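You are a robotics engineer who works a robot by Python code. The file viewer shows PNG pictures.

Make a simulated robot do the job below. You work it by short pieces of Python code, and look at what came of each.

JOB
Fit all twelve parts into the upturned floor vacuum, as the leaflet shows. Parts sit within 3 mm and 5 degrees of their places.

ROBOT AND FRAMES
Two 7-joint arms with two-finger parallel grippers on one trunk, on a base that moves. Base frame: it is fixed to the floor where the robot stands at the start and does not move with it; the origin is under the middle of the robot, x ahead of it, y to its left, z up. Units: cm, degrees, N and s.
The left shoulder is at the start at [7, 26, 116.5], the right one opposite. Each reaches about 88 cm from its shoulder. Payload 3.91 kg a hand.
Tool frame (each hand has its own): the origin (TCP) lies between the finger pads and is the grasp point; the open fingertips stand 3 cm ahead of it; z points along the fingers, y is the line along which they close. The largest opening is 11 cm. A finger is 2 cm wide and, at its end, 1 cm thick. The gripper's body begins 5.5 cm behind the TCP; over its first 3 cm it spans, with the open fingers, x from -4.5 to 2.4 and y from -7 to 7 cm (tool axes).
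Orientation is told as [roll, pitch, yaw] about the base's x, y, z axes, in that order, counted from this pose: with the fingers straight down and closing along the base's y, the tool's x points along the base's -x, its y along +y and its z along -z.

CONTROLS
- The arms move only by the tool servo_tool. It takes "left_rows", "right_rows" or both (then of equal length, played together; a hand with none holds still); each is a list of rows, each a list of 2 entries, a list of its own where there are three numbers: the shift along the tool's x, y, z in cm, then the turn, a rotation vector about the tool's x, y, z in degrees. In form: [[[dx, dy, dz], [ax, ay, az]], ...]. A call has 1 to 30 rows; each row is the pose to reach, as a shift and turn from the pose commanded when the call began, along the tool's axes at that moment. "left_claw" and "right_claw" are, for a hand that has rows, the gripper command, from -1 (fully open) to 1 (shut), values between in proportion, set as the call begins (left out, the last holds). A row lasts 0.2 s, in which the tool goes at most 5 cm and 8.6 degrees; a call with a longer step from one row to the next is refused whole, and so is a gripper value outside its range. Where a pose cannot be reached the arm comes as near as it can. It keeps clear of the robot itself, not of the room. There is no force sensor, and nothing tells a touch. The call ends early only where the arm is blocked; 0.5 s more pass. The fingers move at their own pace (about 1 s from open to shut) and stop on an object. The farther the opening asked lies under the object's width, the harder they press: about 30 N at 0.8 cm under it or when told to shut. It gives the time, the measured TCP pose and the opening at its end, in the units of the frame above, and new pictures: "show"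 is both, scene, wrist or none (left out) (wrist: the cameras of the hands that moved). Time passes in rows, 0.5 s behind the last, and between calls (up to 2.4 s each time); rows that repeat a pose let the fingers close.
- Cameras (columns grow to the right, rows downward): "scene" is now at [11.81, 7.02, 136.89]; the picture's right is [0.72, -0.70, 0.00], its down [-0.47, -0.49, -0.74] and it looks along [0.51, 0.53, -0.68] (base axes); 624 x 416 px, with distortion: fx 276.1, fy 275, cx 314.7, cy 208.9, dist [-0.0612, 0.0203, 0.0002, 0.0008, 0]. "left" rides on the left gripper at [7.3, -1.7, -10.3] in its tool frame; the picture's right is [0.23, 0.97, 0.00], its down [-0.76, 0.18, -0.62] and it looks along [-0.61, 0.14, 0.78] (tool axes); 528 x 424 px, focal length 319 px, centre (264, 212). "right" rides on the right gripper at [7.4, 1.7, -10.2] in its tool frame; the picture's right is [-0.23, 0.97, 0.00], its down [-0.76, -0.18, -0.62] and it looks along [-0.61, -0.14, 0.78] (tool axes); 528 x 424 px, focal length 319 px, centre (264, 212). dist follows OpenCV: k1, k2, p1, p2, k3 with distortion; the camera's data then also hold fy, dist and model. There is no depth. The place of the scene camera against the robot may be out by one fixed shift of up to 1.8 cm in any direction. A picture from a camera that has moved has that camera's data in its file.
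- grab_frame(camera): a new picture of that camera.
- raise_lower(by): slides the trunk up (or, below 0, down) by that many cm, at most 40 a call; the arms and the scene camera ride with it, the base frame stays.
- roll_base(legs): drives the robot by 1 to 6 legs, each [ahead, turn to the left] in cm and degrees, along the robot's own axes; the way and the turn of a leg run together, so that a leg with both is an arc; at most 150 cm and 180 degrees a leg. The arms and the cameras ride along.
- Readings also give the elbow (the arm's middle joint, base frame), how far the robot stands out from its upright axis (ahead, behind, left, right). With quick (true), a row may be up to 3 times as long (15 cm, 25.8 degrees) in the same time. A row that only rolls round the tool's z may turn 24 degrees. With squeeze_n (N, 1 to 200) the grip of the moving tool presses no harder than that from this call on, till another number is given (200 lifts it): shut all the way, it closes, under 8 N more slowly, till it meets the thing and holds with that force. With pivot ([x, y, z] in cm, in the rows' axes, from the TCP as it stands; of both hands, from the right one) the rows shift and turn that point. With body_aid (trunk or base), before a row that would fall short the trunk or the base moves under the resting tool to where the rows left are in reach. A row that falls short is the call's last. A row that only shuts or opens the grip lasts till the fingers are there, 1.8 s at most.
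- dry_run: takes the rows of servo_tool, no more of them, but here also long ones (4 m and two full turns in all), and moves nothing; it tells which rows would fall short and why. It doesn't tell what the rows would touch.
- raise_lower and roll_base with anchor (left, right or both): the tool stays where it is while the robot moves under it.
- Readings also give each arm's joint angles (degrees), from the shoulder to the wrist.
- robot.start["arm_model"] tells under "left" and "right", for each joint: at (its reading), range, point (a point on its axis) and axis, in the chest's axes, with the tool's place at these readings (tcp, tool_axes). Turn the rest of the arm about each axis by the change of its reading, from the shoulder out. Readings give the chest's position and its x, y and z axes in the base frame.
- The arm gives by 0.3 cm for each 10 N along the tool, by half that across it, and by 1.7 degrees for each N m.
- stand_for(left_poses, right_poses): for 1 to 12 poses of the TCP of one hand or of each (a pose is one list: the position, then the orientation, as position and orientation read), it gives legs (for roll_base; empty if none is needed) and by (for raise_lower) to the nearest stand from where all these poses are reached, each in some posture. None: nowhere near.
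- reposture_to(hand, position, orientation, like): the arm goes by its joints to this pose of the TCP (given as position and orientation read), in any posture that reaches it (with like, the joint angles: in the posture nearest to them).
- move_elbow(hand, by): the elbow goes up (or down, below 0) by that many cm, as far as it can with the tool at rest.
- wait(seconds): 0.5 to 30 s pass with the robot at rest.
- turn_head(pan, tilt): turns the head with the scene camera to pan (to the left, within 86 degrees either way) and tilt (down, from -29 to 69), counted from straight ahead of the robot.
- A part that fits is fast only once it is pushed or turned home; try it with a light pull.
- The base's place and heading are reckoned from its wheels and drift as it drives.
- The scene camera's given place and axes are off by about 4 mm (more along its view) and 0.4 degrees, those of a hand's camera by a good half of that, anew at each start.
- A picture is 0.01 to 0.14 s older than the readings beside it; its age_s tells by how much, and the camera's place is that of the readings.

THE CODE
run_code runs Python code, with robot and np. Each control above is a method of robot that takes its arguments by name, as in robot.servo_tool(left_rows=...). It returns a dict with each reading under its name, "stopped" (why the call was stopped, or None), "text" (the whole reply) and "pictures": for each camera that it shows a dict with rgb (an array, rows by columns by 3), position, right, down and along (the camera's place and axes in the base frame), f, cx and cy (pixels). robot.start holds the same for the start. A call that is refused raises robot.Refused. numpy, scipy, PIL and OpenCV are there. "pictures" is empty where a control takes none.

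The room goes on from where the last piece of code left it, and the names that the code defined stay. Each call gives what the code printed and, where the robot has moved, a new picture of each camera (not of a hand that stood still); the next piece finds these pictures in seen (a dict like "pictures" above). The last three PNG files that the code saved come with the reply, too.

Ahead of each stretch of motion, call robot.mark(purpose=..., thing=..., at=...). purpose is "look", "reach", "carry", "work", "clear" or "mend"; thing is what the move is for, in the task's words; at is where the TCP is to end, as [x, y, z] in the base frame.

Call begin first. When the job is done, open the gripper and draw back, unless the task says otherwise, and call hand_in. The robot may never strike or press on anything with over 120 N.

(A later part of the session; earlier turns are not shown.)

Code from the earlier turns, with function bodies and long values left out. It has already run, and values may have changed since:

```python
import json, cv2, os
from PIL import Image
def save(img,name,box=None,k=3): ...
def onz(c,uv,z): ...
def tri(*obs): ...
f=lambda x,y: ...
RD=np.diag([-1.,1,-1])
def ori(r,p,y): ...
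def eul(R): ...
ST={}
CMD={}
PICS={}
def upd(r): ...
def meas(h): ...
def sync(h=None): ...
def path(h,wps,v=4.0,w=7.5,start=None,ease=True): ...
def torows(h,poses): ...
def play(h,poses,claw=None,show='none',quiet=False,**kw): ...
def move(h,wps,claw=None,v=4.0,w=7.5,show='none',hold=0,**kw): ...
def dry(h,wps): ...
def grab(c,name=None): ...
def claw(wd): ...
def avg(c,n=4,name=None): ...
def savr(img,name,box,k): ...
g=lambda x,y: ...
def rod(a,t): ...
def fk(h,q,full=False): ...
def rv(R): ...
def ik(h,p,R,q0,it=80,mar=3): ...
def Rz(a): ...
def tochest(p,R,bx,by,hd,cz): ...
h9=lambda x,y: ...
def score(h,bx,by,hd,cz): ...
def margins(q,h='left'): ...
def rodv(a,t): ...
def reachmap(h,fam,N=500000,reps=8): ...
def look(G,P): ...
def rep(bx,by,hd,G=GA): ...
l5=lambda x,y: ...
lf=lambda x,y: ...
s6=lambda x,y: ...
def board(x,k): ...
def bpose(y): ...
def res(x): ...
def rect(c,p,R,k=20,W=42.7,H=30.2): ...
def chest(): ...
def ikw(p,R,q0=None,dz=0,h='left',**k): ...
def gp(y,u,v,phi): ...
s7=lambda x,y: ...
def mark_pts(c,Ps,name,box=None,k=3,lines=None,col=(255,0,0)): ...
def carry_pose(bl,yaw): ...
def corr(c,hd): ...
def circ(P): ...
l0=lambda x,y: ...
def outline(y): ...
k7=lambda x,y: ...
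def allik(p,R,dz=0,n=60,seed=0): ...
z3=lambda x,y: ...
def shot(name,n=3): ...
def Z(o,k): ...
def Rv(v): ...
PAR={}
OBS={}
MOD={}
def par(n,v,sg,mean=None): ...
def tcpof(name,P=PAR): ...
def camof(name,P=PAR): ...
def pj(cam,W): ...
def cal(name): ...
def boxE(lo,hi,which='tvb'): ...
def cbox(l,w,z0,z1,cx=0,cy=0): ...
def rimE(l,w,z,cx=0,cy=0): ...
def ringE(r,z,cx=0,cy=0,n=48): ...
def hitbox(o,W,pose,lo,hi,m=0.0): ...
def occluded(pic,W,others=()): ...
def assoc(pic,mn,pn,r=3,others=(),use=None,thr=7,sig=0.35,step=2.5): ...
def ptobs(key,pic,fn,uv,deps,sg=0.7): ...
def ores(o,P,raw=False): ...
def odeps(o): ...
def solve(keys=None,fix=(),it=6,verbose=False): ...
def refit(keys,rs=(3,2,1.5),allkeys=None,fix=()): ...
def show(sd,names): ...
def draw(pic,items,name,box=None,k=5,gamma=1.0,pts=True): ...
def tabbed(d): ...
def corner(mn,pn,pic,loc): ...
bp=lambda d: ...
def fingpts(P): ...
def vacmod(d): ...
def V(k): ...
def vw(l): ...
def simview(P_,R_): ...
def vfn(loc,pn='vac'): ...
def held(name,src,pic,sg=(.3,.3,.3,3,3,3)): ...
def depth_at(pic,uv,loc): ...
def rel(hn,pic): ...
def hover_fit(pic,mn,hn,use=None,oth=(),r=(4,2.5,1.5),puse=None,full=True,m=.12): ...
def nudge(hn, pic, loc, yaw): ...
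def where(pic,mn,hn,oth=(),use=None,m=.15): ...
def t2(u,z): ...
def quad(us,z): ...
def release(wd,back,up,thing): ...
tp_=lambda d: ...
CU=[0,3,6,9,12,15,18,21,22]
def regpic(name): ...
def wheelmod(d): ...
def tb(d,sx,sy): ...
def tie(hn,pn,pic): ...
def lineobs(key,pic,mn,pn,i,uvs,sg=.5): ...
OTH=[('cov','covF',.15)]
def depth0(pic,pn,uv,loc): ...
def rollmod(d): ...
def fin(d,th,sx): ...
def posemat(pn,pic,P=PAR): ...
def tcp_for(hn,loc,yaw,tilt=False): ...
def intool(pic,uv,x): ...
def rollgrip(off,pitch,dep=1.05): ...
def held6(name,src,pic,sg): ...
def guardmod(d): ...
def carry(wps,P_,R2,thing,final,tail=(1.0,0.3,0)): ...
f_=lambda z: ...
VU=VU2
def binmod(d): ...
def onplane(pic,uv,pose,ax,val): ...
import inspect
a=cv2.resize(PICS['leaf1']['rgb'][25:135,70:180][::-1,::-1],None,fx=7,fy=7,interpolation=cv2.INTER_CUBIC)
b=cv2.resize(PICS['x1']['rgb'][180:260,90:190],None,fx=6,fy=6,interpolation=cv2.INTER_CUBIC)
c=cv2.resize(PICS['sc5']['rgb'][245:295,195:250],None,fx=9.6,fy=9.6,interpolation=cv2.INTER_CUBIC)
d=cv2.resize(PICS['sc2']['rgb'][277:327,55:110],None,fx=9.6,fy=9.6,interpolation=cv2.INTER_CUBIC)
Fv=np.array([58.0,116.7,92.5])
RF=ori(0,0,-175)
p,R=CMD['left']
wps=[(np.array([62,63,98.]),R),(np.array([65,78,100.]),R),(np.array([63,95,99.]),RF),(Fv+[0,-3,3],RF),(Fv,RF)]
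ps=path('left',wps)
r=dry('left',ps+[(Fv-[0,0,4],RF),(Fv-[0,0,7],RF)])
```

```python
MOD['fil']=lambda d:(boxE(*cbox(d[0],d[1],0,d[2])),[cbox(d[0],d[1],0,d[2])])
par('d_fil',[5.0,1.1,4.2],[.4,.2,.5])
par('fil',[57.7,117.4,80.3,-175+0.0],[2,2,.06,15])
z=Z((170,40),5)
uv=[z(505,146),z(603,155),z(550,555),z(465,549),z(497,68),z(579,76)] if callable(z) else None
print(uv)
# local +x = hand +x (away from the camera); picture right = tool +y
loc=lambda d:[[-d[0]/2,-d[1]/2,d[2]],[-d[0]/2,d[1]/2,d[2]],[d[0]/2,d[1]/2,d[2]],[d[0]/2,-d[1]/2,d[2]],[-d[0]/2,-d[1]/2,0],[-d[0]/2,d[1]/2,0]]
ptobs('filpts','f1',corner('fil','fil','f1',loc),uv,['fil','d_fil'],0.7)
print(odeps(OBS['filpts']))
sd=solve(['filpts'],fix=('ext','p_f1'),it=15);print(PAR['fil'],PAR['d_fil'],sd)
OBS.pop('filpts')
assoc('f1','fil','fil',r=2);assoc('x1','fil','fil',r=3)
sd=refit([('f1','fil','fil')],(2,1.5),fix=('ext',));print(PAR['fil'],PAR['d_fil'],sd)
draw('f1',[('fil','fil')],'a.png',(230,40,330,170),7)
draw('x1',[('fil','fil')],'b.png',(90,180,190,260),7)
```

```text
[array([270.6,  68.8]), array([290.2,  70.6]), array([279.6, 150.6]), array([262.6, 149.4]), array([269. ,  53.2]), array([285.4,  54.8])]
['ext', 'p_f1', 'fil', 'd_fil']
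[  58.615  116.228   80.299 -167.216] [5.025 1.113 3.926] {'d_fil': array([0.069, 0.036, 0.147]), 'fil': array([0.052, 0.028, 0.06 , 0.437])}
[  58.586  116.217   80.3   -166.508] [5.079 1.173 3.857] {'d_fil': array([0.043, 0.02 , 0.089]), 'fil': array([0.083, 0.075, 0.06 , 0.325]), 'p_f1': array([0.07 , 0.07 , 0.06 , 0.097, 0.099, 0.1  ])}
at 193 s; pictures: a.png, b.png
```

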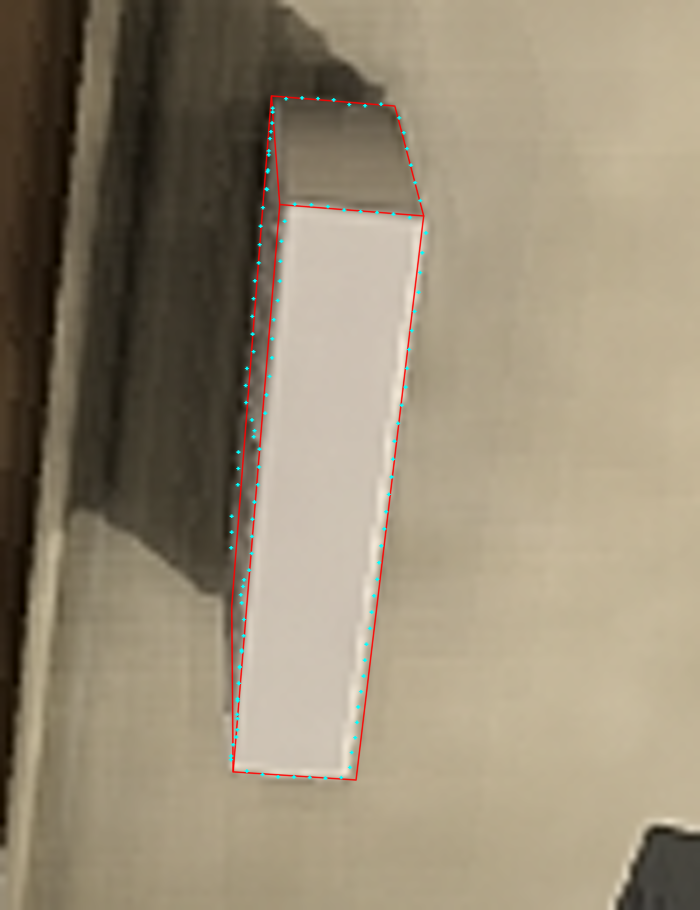

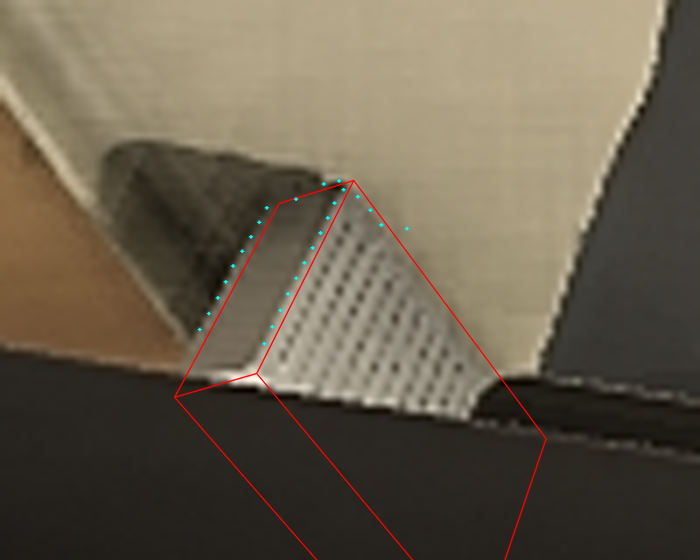

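```python
OBS.pop(('x1','fil','fil'),None)
RG=ori(0,0,-166.9);G=np.array([PAR['fil'][0]+0.1,PAR['fil'][1]+0.05,85.25])
robot.mark(purpose='reach',thing='filter',at=G.round(1).tolist())
ps=path('left',[(G+[0,0,3.2],RG),(G+[0,0,0.5],RG)],v=2.5)+[(G,RG)]
play('left',ps,claw=claw(3.4))
shot('f2');regpic('f2')
assoc('f2','fil','fil',r=3)
sd=refit([('f1','fil','fil'),('f2','fil','fil')],(3,2,1.5),fix=('ext',));print(PAR['fil'],PAR['d_fil'],sd)
tp,tR=tcpof('f2');print('in hand',(tR@RD).T@(PAR['fil'][:3]-tp),eul(tR))
draw('f2',[('fil','fil')],'a.png',(190,80,350,260),6)
```

```text
left t 194.6 at [ 58.85 116.36  85.11] [  -0.2    0.2 -167. ] err [ 0.164  0.093 -0.14 ] 0.3 w 3.39
[  58.583  116.265   80.296 -167.555] [5.117 1.158 3.771] {'d_fil': array([0.03 , 0.011, 0.043]), 'fil': array([0.059, 0.052, 0.059, 0.171]), 'p_f1': array([0.051, 0.051, 0.055, 0.094, 0.095, 0.096]), 'p_f2': array([0.051, 0.051, 0.048, 0.094, 0.096, 0.096])}
in hand [ 0.185 -0.049 -4.824] [  -0.14     0.232 -166.954]
at 195 s; pictures: scene, left, a.png
```

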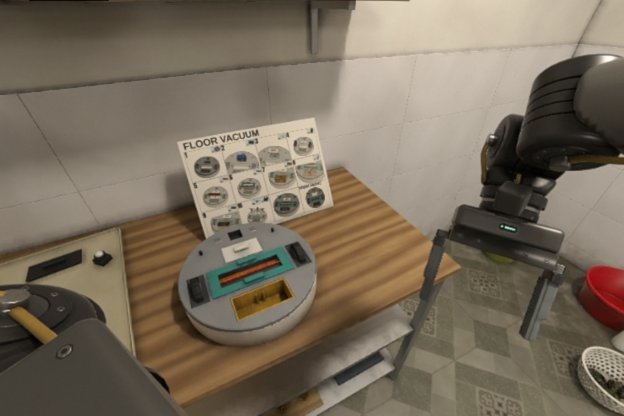

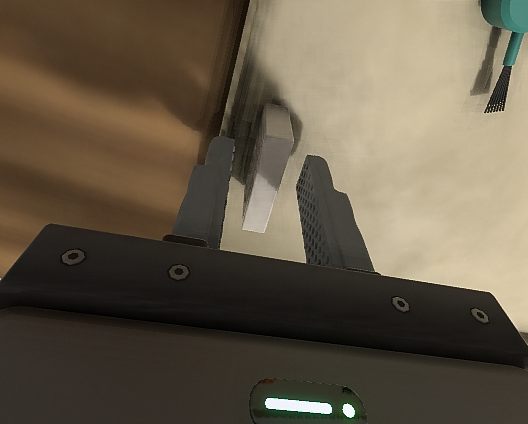

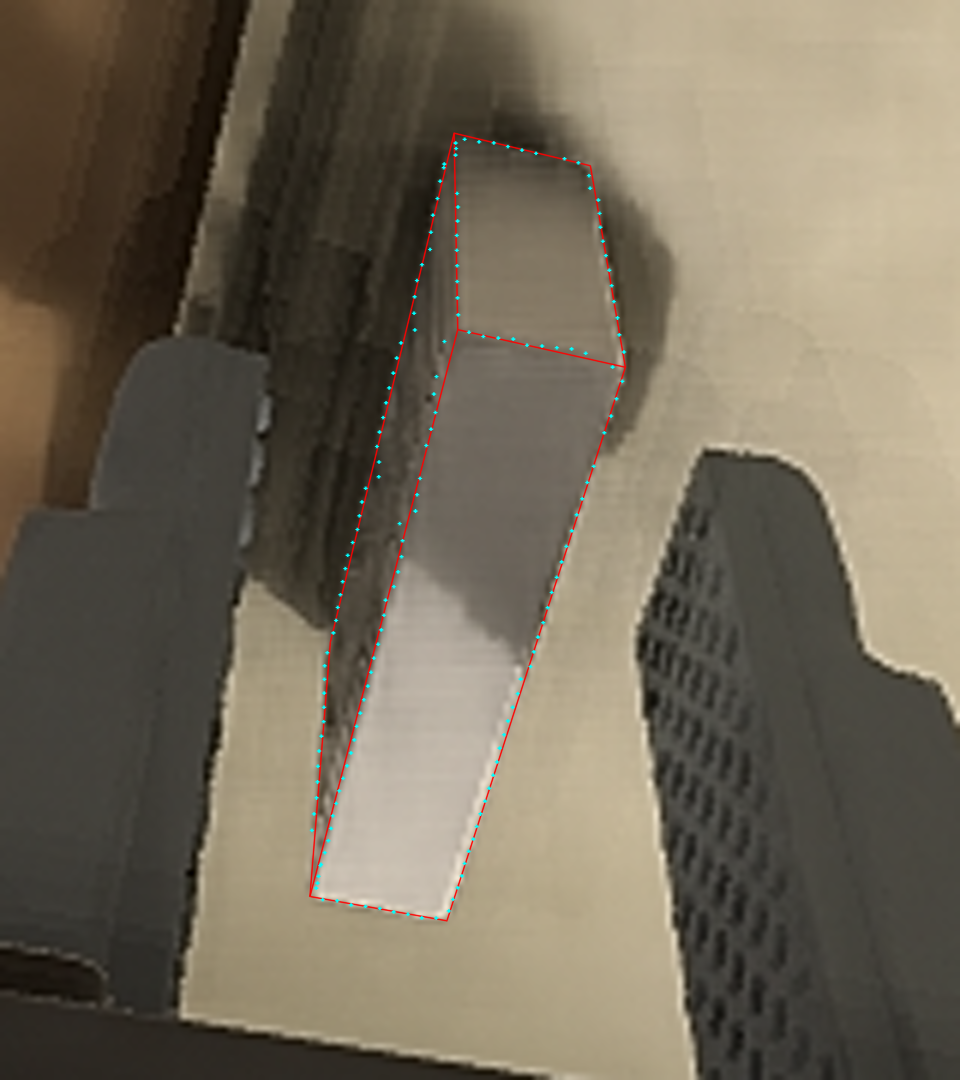

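```python
p,R=CMD['left']
play('left',[(p,R)],claw=1.0,squeeze_n=25)
shot('f3');regpic('f3')
tp,tR=tcpof('f3');l=(tR@RD).T@(PAR['fil'][:3]-tp)
par('h_fil',[l[0],0,l[2],0,0,0],[.3,.15,.15,1.0,.7,1.0])
assoc('f3','fil','h_fil',r=3)
tie('h_fil','fil','f3')
sd=refit([('f3','fil','h_fil')],(3,2,1.5),allkeys=[('f1','fil','fil'),('f2','fil','fil'),('f3','fil','h_fil')],fix=('ext',));print(PAR['h_fil'],PAR['d_fil'],sd['h_fil'])
draw('f3',[('fil','h_fil')],'a.png',(190,80,350,260),6)
print(PAR['h_bin3'],PAR['h_gua'] if 'h_gua' in PAR else None,[ (k,PAR[k]) for k in PAR if k.startswith('h_')])
```

```text
left t 196.1 at [ 58.82 116.38  85.15] [  -0.2    0.1 -167. ] err [ 0.134  0.113 -0.1  ] 0.2 w 1.09
[ 0.167 -0.002 -4.853  0.268  0.006 -0.198] [5.117 1.16  3.773] [0.034 0.017 0.071 0.262 0.228 0.345]
[ 0.201 -0.005 -5.782 90.705  0.056 -0.012] [ 0.885  0.029 -3.526  0.154  0.006 -0.186] [('h_bat', array([-0.07 , -0.031, -6.769,  0.03 , -0.066, -0.422])), ('h_cov', array([-0.211,  0.003, -3.448,  0.296, -0.135,  0.132])), ('h_cov2', array([-0.169,  0.012, -3.507,  0.113,  0.044,  0.124])), ('h_whA', array([  0.042,  -0.044,  -7.862, 180.227,  -0.351,  -0.401])), ('h_whB', array([  0.099,  -0.02 ,  -7.631, 180.138,  -0.151,  -0.13 ])), ('h_rol', array([   2.388,   -0.021,   -1.374, -179.912,    0.813,   13.769])), ('h_rol2', array([   2.386,   -0.028,   -1.346, -179.88 ,    0.725,   13.591])), ('h_rol3', array([   2.378,   -0.025,   -1.292, -179.895,    0.06 ,   13.519])), ('h_gua', array([ 0.885,  0.029, -3.526,  0.154,  0.006, -0.186])), ('h_gua2', array([ 0.9  ,  0.031, -3.566,  0.017,  0.004, -0.194])), ('h_gua3', array([ 0.939,  0.034, -3.592,  0.048,  0.11 , -0.869])), ('h_bin', array([ 0.222,  0.004, -5.8  , 90.734,  0.066, -0.048])), ('h_bin2', array([ 0.24 ,  0.002, -5.788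, 90.748, -0.171, -0.092])), ('h_bin3', array([ 0.201, -0.005, -5.782, 90.705,  0.056, -0.012])), ('h_fil', array([ 0.167, -0.002, -4.853,  0.268,  0.006, -0.198]))]
at 196 s; pictures: scene, left, a.png
```

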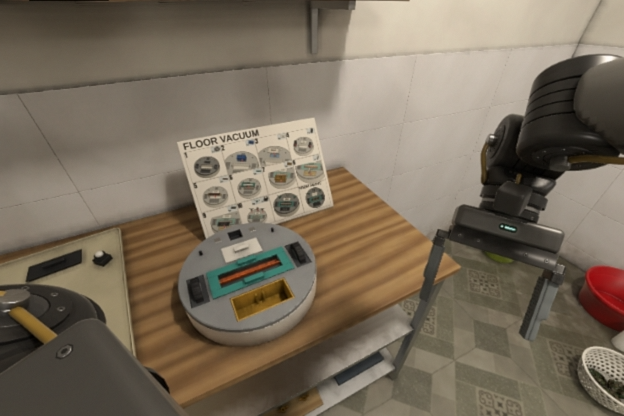

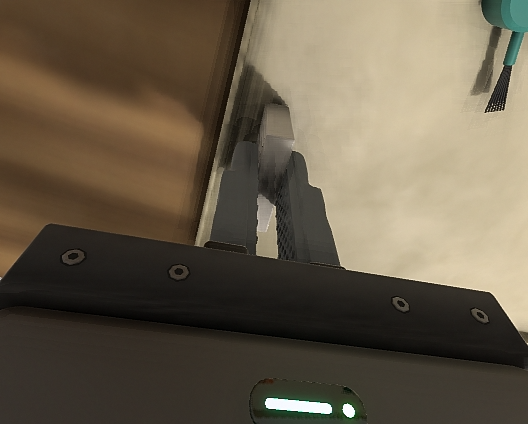

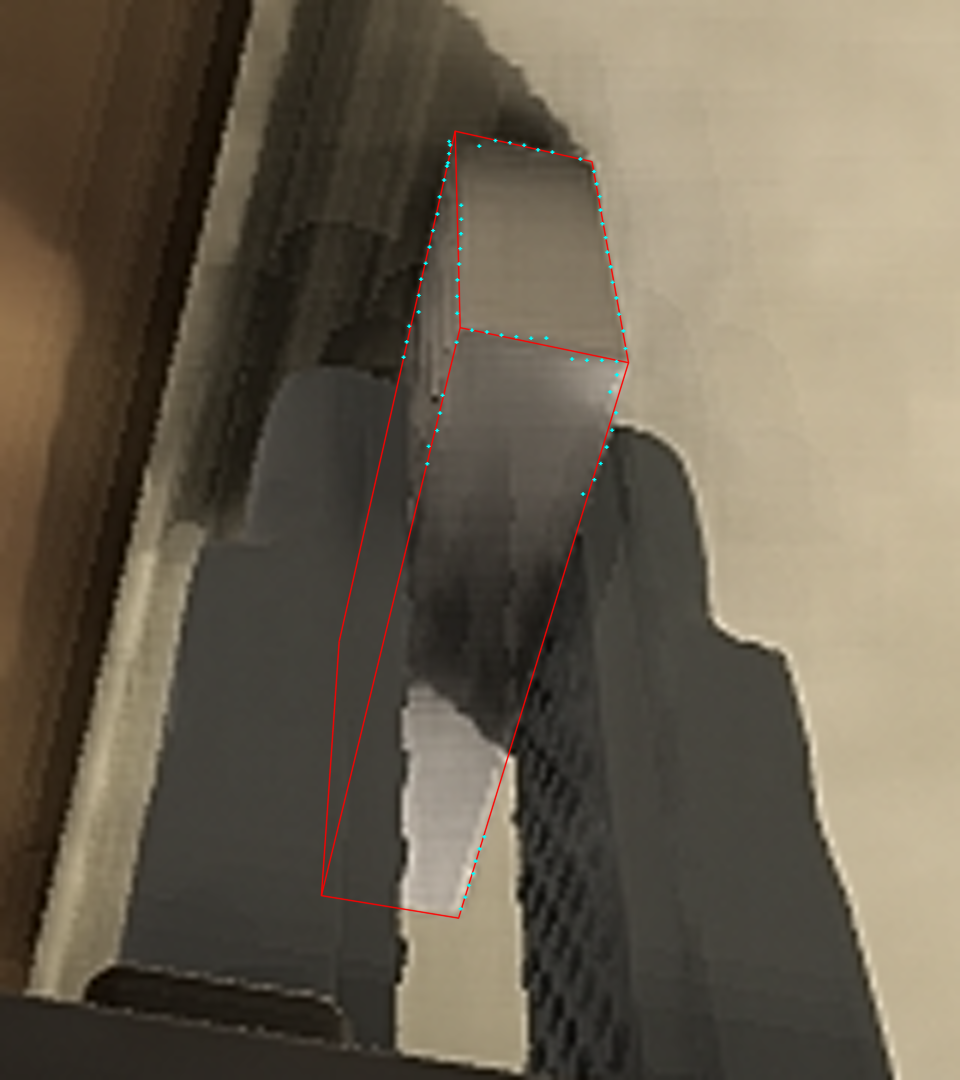

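```python
E=np.array(MOD['bin'](PAR['d_bin'])[0],float)
top=[i for i,e in enumerate(E) if e[0][2]>4 and e[1][2]>4];print(top)
BT=[i for i in top if i>=12]
assoc('b9','bin','binF',r=2,use=top)
sd=refit([('b9','bin','binF'),('b9','vac','vac')],(2,1.2),fix=('ext','vac','d_vac','d_bin'))
print(PAR['binF'],Rz(PAR['vac'][3]).T@(PAR['binF'][:3]-PAR['vac'][:3]),PAR['p_b9'])
def ribs(d):
    c,g,t,pr,h=d;W=PAR['d_bin'][1]/2-PAR['d_bin'][3];B=[]
    for s in(-1,1):
        for q in(-1,1):
            xs=sorted([c+s*g/2,c+s*(g/2+t)]);ys=sorted([q*W,q*(W-pr)]);B.append(((xs[0],ys[0],.27),(xs[1],ys[1],h)))
    return sum([boxE(*b,'tv') for b in B],[]),B
MOD['rib']=ribs;par('d_rib',[0,1.35,.3,.45,3.5],[.2,.2,.1,.2,.3])
draw('b9',[('rib','binF')],'a.png',(225,75,315,180),10,pts=False)
PAR['tmpb']=PAR['h_bin3']
draw('b7',[('rib','h_bin3')],'b.png',(215,120,315,230),10,pts=False,gamma=.7)
```

```text
[0, 3, 6, 9, 12, 13, 14, 15]
[ 54.009  53.786  82.338 -86.056] [-9.228 -0.052 -4.781] [ 0.062  0.002  0.073 -0.005  0.038 -0.003]
at 196 s; pictures: a.png, b.png
```

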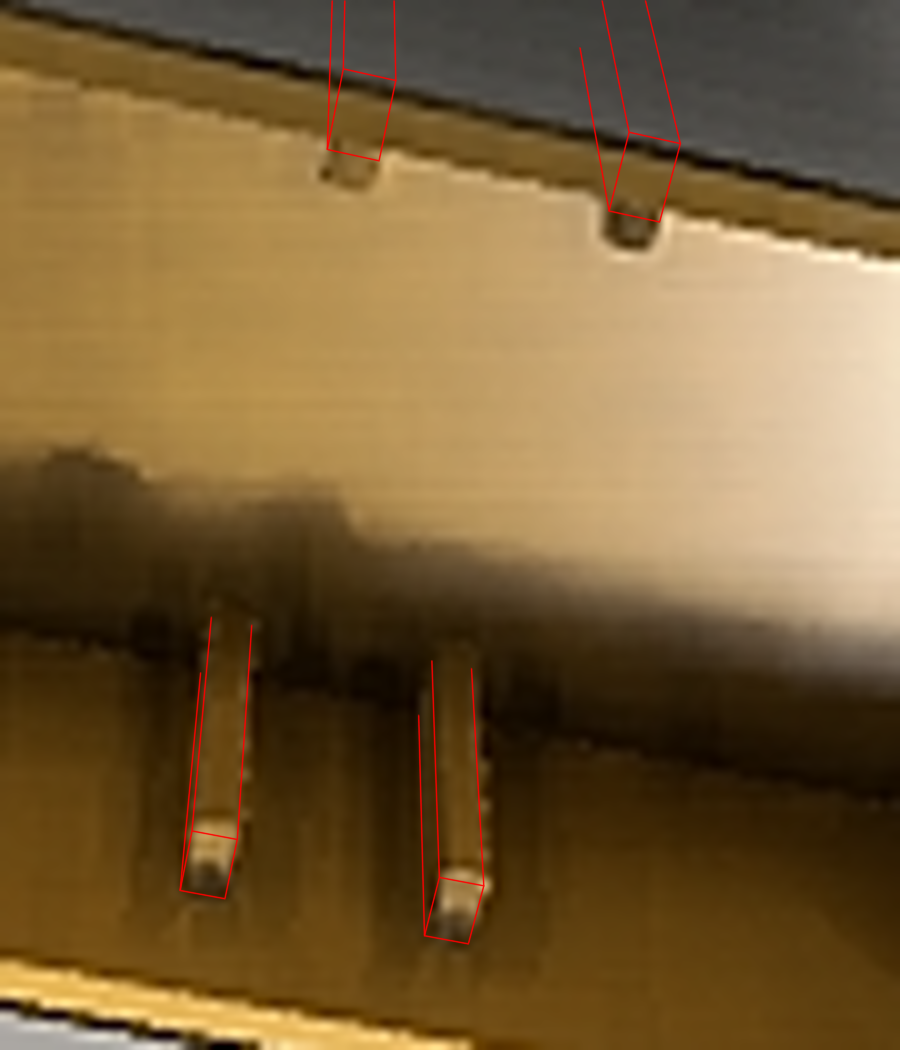

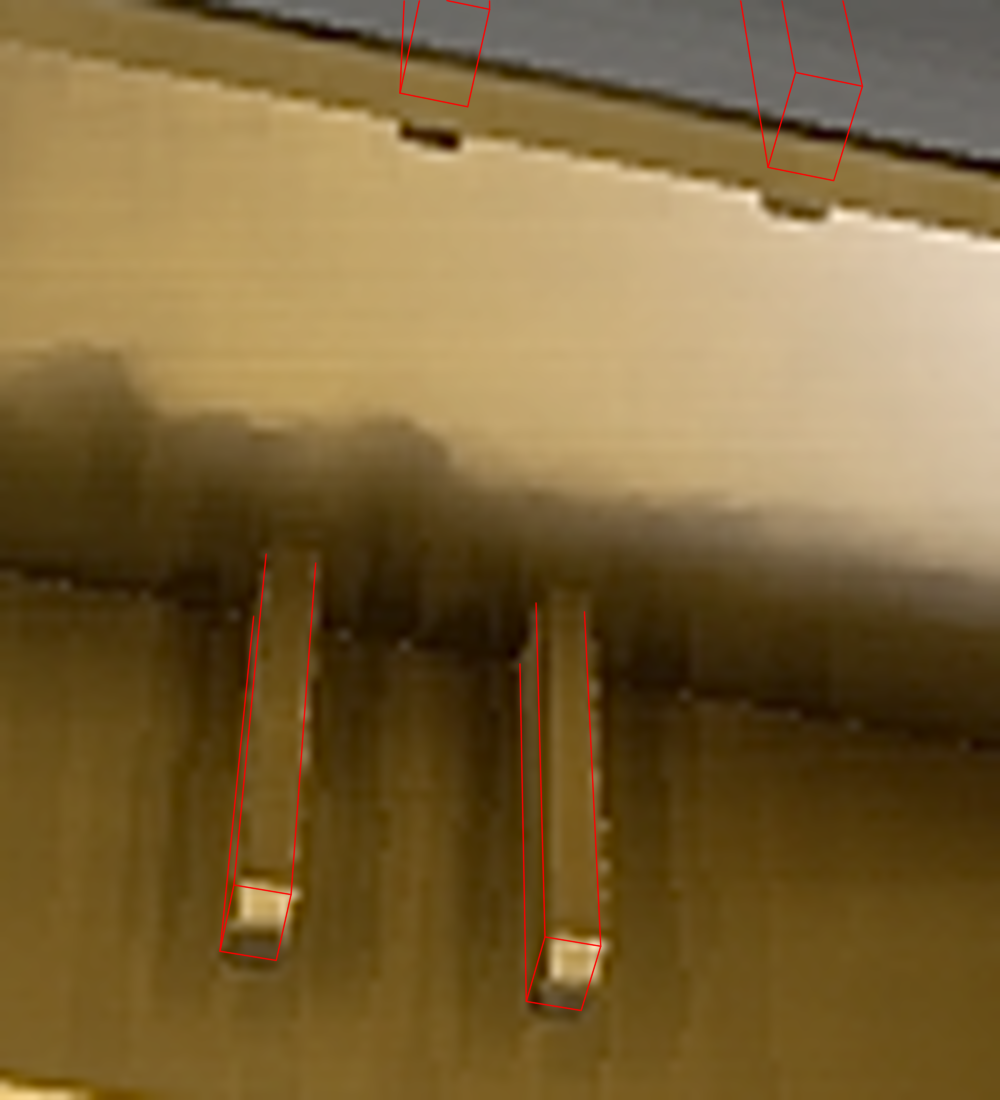

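```python
p,R=CMD['left']
P_,R2=tcp_for('h_fil',[V('binx'),0,0.45],180);P_=P_+[0.09,0.03,0.12]
Pf,_=tcp_for('h_fil',[V('binx'),0,-4.7],180)
print(P_,Pf,eul(R2))
wps=[(p+[0,0,4],R),(p+[2,-5,10],R),(np.array([64,95,99.]),R2),(np.array([65,78,100.]),R2),(np.array([61,63,99.]),R2),(P_+[1,1.5,4.0],R2),(P_+[0,0,2.0],R2)]
if carry(wps,P_,R2,'filter',Pf):
    par('h_fil2',PAR['h_fil'],[.06,.04,.05,.4,.3,.5])
    hover_fit('f4','fil','h_fil2',oth=OTH,full=False,use=VU+list(range(8,16)))
    draw('f4',[('vac','vac'),('fil','h_fil2'),('rib','binF'),('bin','binF')],'a.png',(140,50,420,240),5,gamma=.8)
```

```text
[54.197 53.871 92.541] [54.107 53.841 87.271] [   0.       0.    -176.349]
every row is in reach
left t 201.1 at [54.28 53.88 92.2 ] [  -0.1   -0.1 -176.3] err [ 0.083  0.009 -0.341] 0.1 w 1.09
[-48.9, 137.2, 26.9, 140.5, -47.8, -3.0, 52.4]
held [ 0.153 -0.006 -4.845  0.149 -0.034  0.04 ] 
rel [-9.112  0.004  0.483] [ -0.105  -0.022 179.896] pic [ 0.08  -0.068  0.054 -0.033 -0.011 -0.032]
at 201 s; pictures: scene, left, a.png
```

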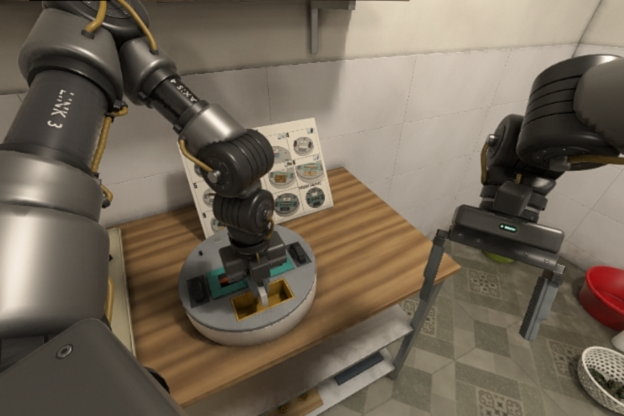

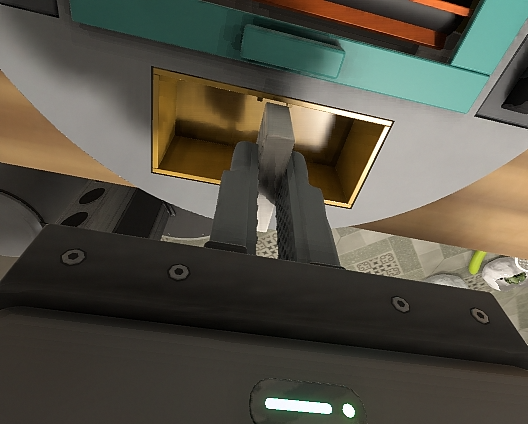

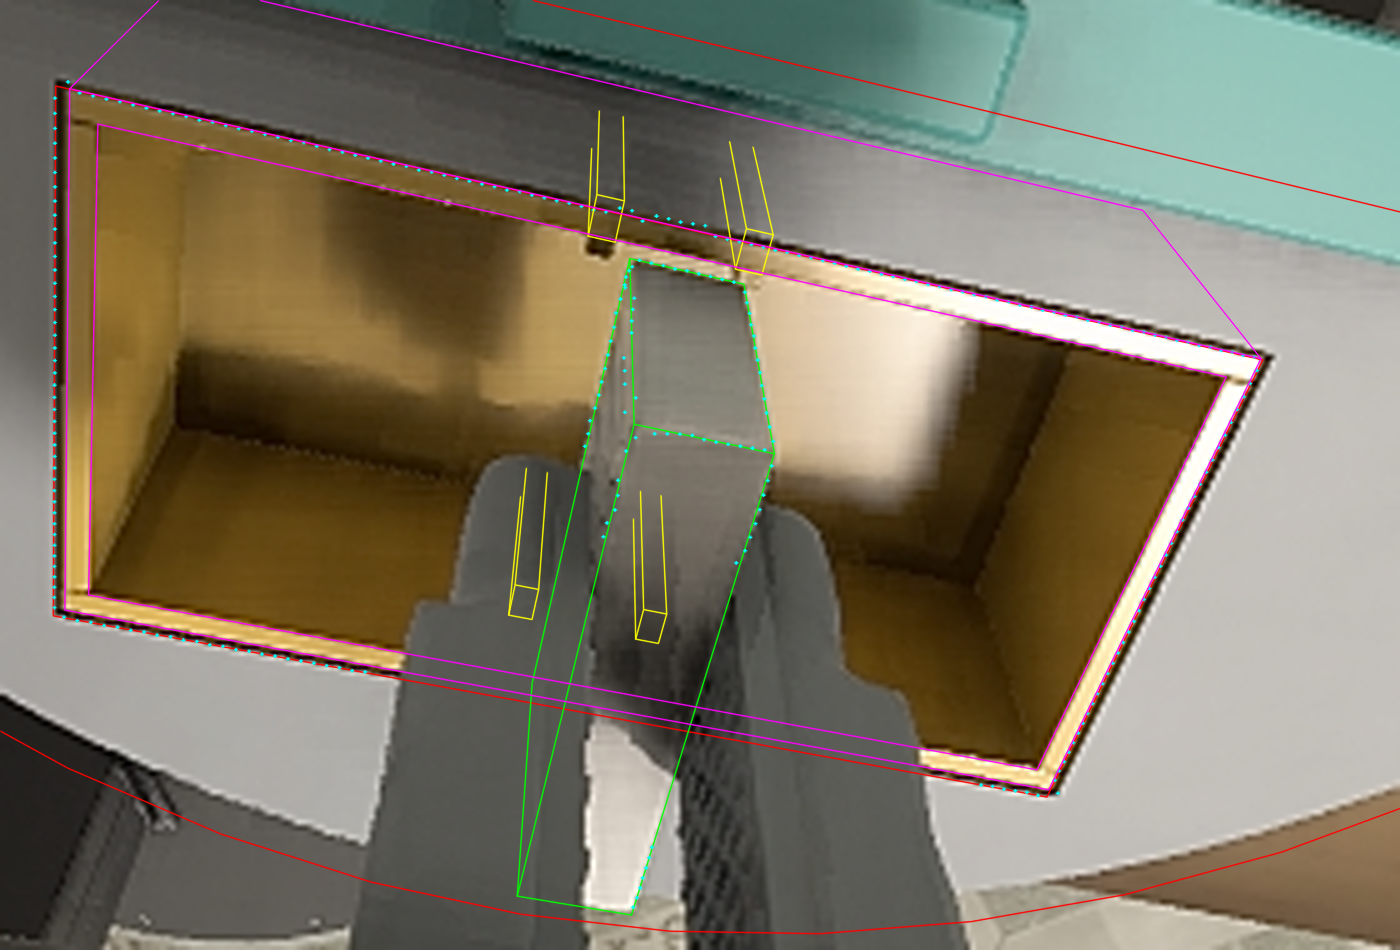

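```python
assoc('f4','bin','binF',r=2,use=top,others=[('fil','h_fil2',.15)])
sd=refit([('f4','bin','binF'),('f4','fil','h_fil2')],(1.5,1.2),fix=('ext','vac','d_vac','d_bin','d_fil','binF'))
print(*rel('h_fil2','f4'),PAR['p_f4'])
bl=Rz(PAR['vac'][3]).T@(PAR['binF'][:3]-PAR['vac'][:3]);print(bl)
P1,R1=nudge('h_fil2','f4',[bl[0],bl[1]+0.01,0.3],180)
print(P1-CMD['left'][0])
play('left',[(P1,R1),(P1-[0,0,0.5],R1),(P1-[0,0,1.0],R1)])
def wherebin(pic,mn,hn):
    shot(pic);regpic(pic);assoc(pic,'bin','binF',r=2.5,use=top,others=[(mn,hn,.15)]);refit([(pic,'bin','binF')],(2.5,1.5,1.2),fix=('ext','vac','d_vac','d_bin','binF'))
    print('rel',*rel(hn,pic),'tcp-cmd',tcpof(pic)[0]-PICS[pic]['cmd'][0],'pic',PAR['p_'+pic][:3])
wherebin('f5','fil','h_fil2')
draw('f5',[('vac','vac'),('fil','h_fil2'),('rib','binF'),('bin','binF')],'a.png',(200,70,340,240),7,gamma=.8)
```

```text
[-9.129  0.002  0.449] [ -0.156  -0.06  179.865] [ 0.068 -0.073  0.022 -0.017  0.03  -0.036]
[-9.228 -0.052 -4.781]
[-0.096 -0.05  -0.149]
left t 202.2 at [54.09 53.71 91.19] [  -0.1   -0.1 -176.3] err [-0.011 -0.111 -0.202] 0.2 w 1.09
rel [-9.203 -0.056 -0.72 ] [ -0.158  -0.061 179.851] tcp-cmd [ 0.097 -0.041 -0.146] pic [ 0.125 -0.011  0.002]
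at 202 s; pictures: scene, left, a.png
```

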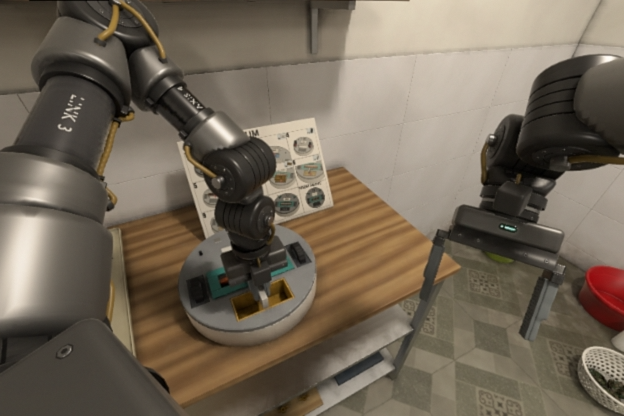

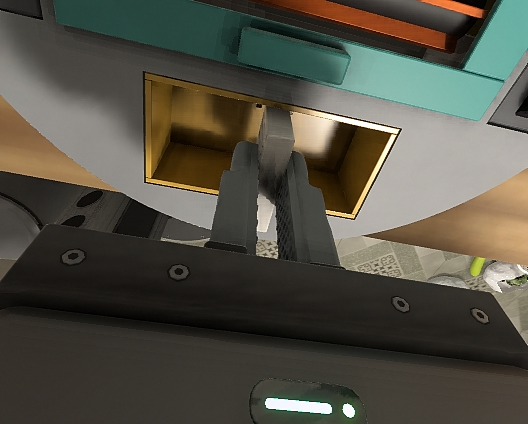

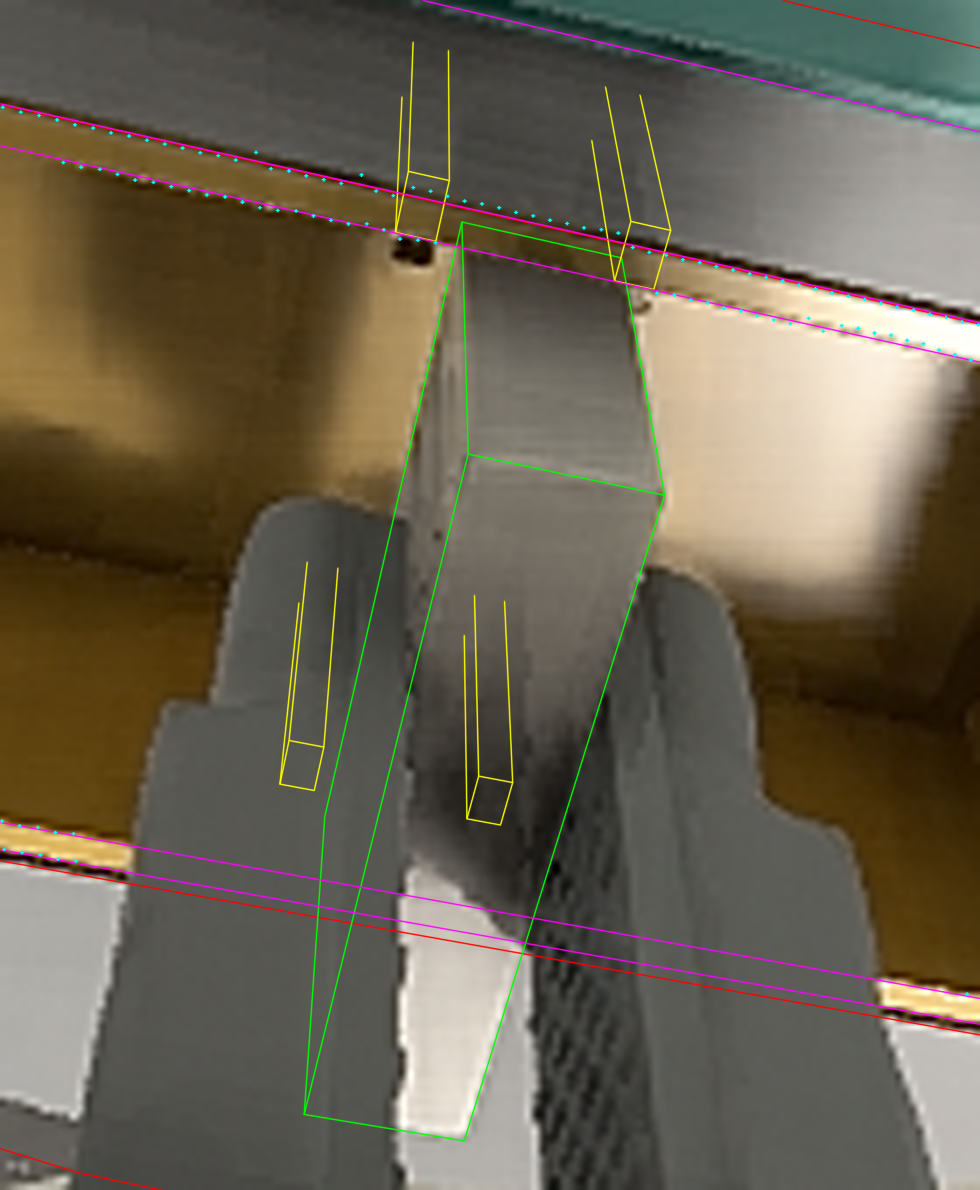

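```python
P1,R1=nudge('h_fil2','f5',[bl[0],bl[1],-0.72],180)
play('left',[(P1-[0,0,d],R1) for d in (0.4,0.9,1.35)])
wherebin('f6','fil','h_fil2')
draw('f6',[('vac','vac'),('fil','h_fil2'),('rib','binF'),('bin','binF')],'a.png',(200,70,340,240),6,gamma=.8)
```

```text
left t 203.0 at [54.1  53.71 89.91] [  -0.2   -0.1 -175.9] err [ 0.025 -0.113 -0.132] 0.3 w 1.09
rel [-9.185 -0.118 -1.977] [  -0.283   -0.094 -179.711] tcp-cmd [ 0.147 -0.114 -0.054] pic [ 0.115 -0.069  0.047]
at 203 s; pictures: scene, left, a.png
```

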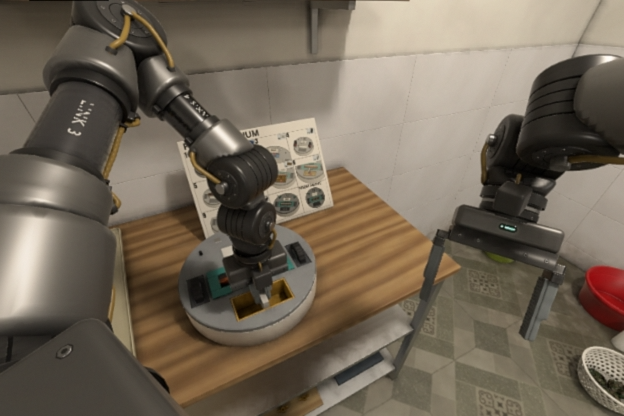

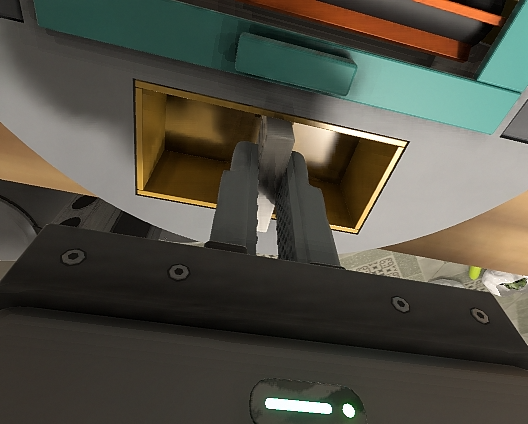

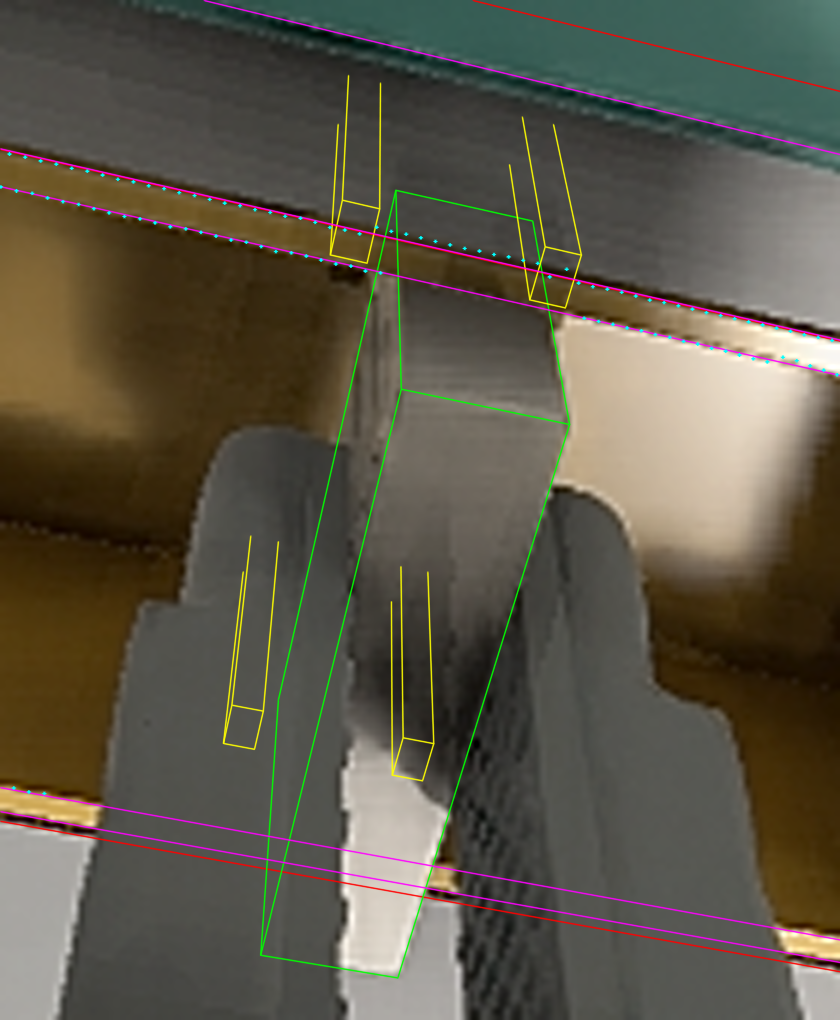

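```python
P1,R1=nudge('h_fil2','f6',[bl[0],bl[1],-1.98],180)
R1=Rz(0.2)@R1
play('left',[(P1-[0,0,d],R1) for d in (0.5,1.4,2.2,2.7,3.0)])
wherebin('f7','fil','h_fil2');print(ST['left_joint angles'])
draw('f7',[('vac','vac'),('fil','h_fil2'),('rib','binF'),('bin','binF')],'a.png',(200,70,340,250),6,gamma=.8)
```

```text
left t 204.3 at [54.15 53.89 87.38] [   0.     0.2 -176. ] err [0.122 0.004 0.341] 0.3 w 1.09
rel [-9.222 -0.001 -4.539] [  -0.138    0.147 -179.691] tcp-cmd [ 0.129 -0.051  0.388] pic [ 0.096 -0.015  0.023]
[-58.9, 138.0, 26.4, 137.3, -44.8, -11.0, 50.7]
at 204 s; pictures: scene, left, a.png
```

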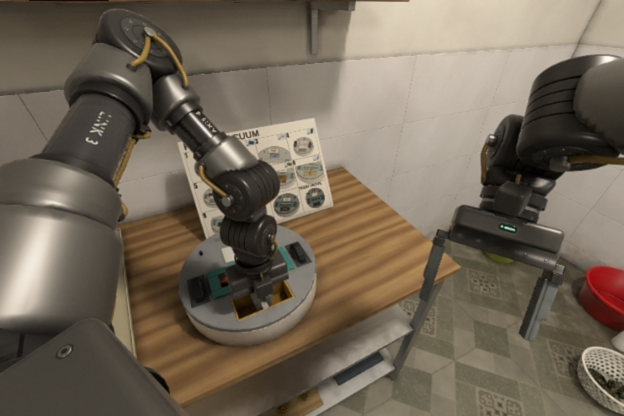

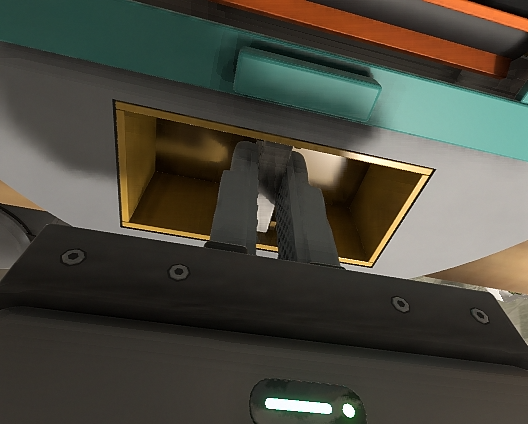

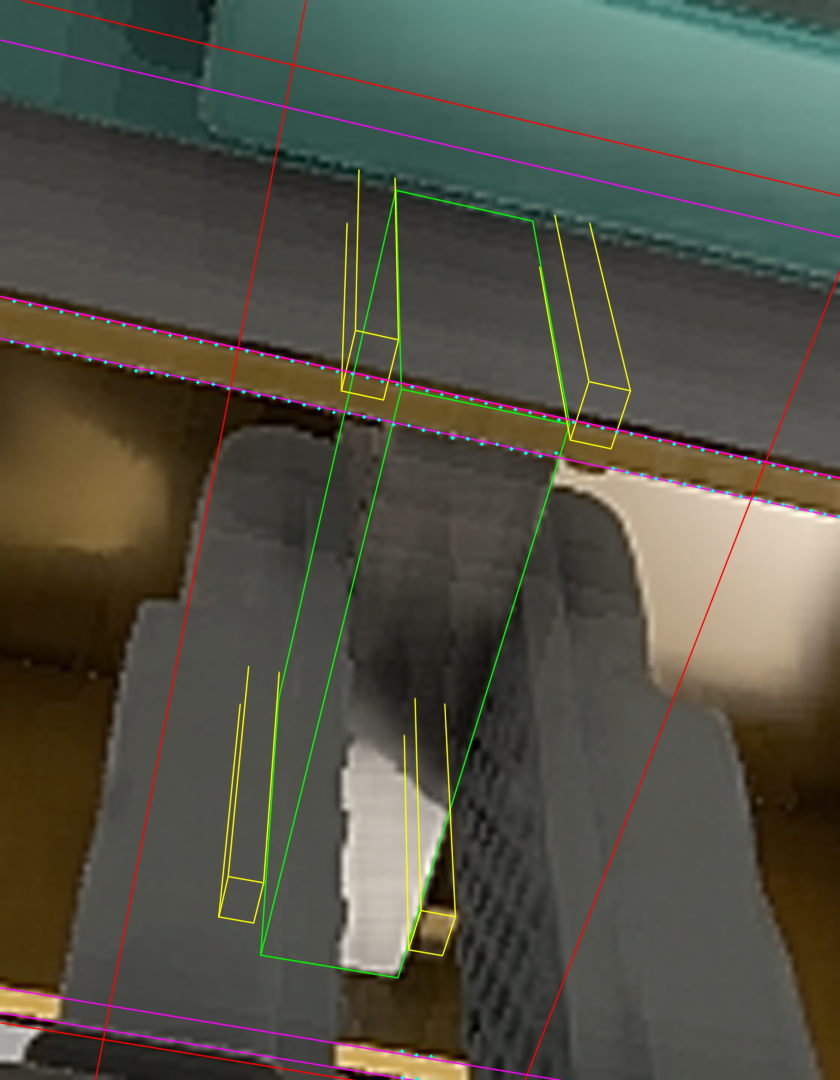

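```python
release(3.6,0.45,5.5,'filter')
shot('f8');regpic('f8')
par('filF',[*vw([bl[0],bl[1],-4.52]),PAR['vac'][3]+180],[.2,.2,.2,1])
assoc('f8','bin','binF',r=2.5,use=top);refit([('f8','bin','binF')],(2.5,1.5,1.2),fix=('ext','vac','d_vac','d_bin','binF'))
draw('f8',[('fil','filF'),('bin','binF')],'a.png',(140,40,420,220),4,pts=False)
Image.fromarray(np.vstack([np.hstack([PICS[a]['rgb'][:300],PICS[b]['rgb'][:300]]) for a,b in [('bat1','bat2'),('bat3','r2'),('r1','b2')]])).save('b.png')
print(PAR['d_cov'],CU)
```

```text
opened to 3.58
left t 206.2 at [54.03 53.91 92.84] [   0.     0.1 -176.1] err [ 0.002  0.024 -0.149] 0.1 w 3.58
[9.296 5.213 0.224 3.557 1.217 0.803] [0, 3, 6, 9, 12, 15, 18, 21, 22]
at 206 s; pictures: scene, left, a.png, b.png
```

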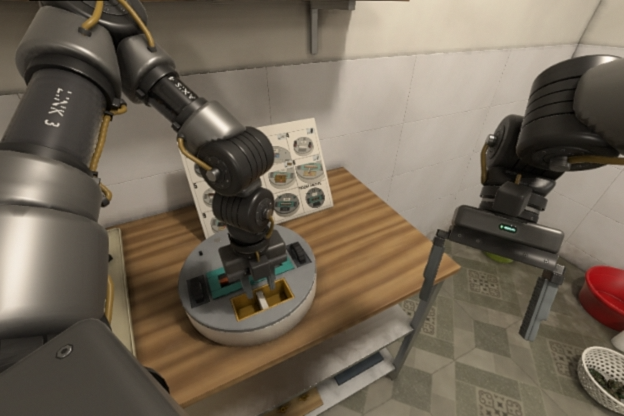

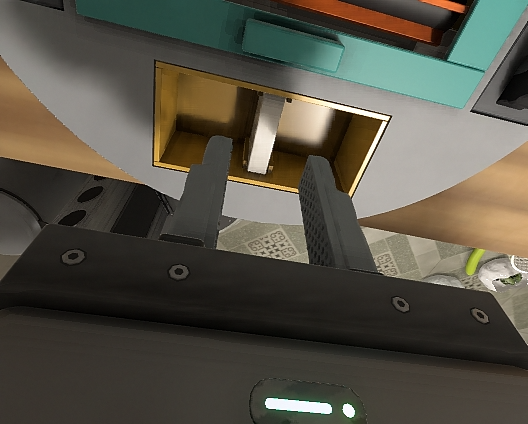

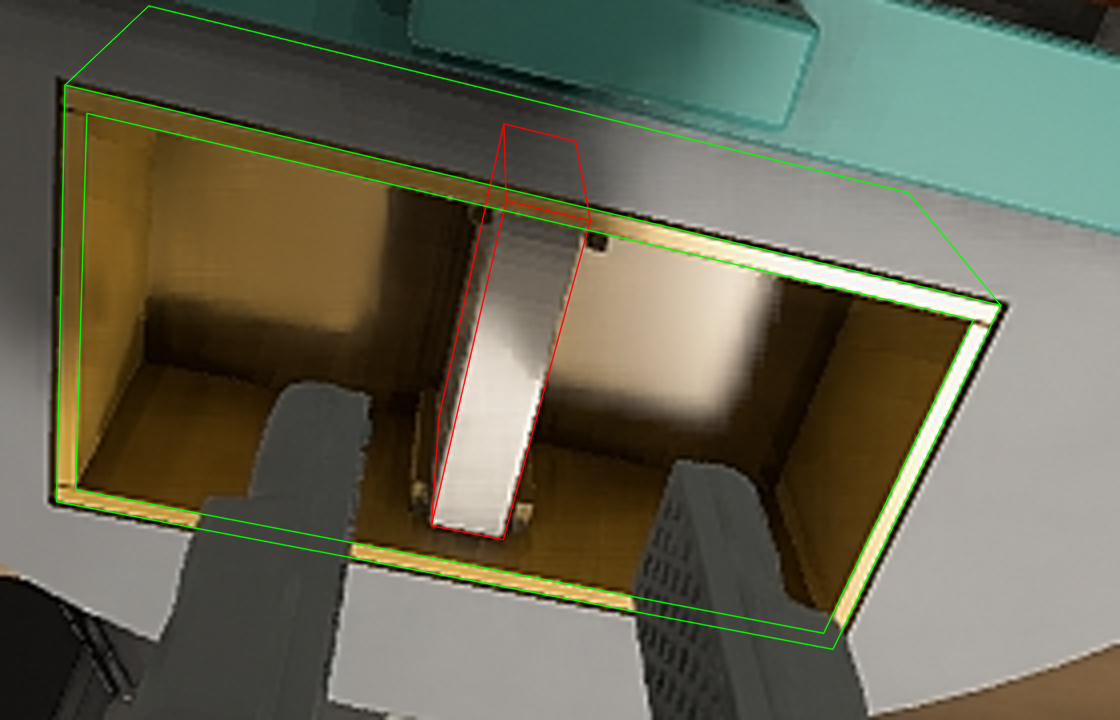

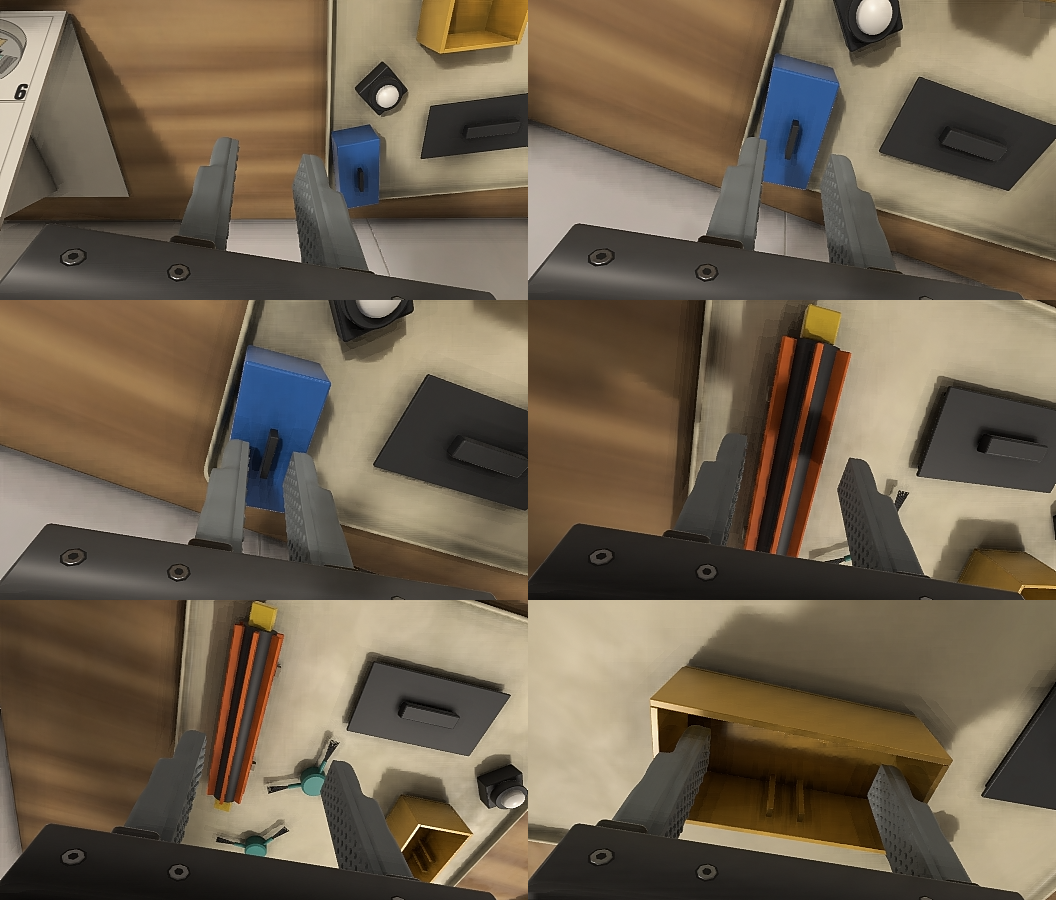

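```python
MOD['lid']=tabbed
par('d_lid',[12.4,7.0,0.23,4.5,1.2,0.8],[.6,.8,.03,.6,.15,.15])
par('lid',[90,103,80.7,-81],[3,3,.4,20])
print([ (n,'T0' in PICS[n]) for n in ['bat1','bat2','bat3','r1','r2','b1']])
cs_r1=[(373,60),(511,94),(471,156),(347,128)]
cs_b2=[(392,77),(532,115),(481,190),(352,152)]
for n,cs in(('r1',cs_r1),('bat2',cs_b2)):
    if 'T0' not in PICS[n]: regpic(n)
    print(n,[onz(cal(n),c,80.9).round(2) for c in cs])
save(PICS['r1'],'a.png',(330,40,528,170),6);save(PICS['bat2'],'b.png',(335,60,528,205),6)
```

```text
[('bat1', True), ('bat2', True), ('bat3', True), ('r1', True), ('r2', True), ('b1', True)]
r1 [array([ 91.84, 109.45,  80.9 ]), array([94.15, 97.22, 80.9 ]), array([88.4 , 95.88, 80.9 ]), array([ 86.2 , 108.29,  80.9 ])]
bat2 [array([88.39, 96.49, 80.9 ]), array([ 85.55, 107.33,  80.9 ]), array([ 91.81, 109.69,  80.9 ]), array([94.16, 97.65, 80.9 ])]
at 206 s; pictures: a.png, b.png
```

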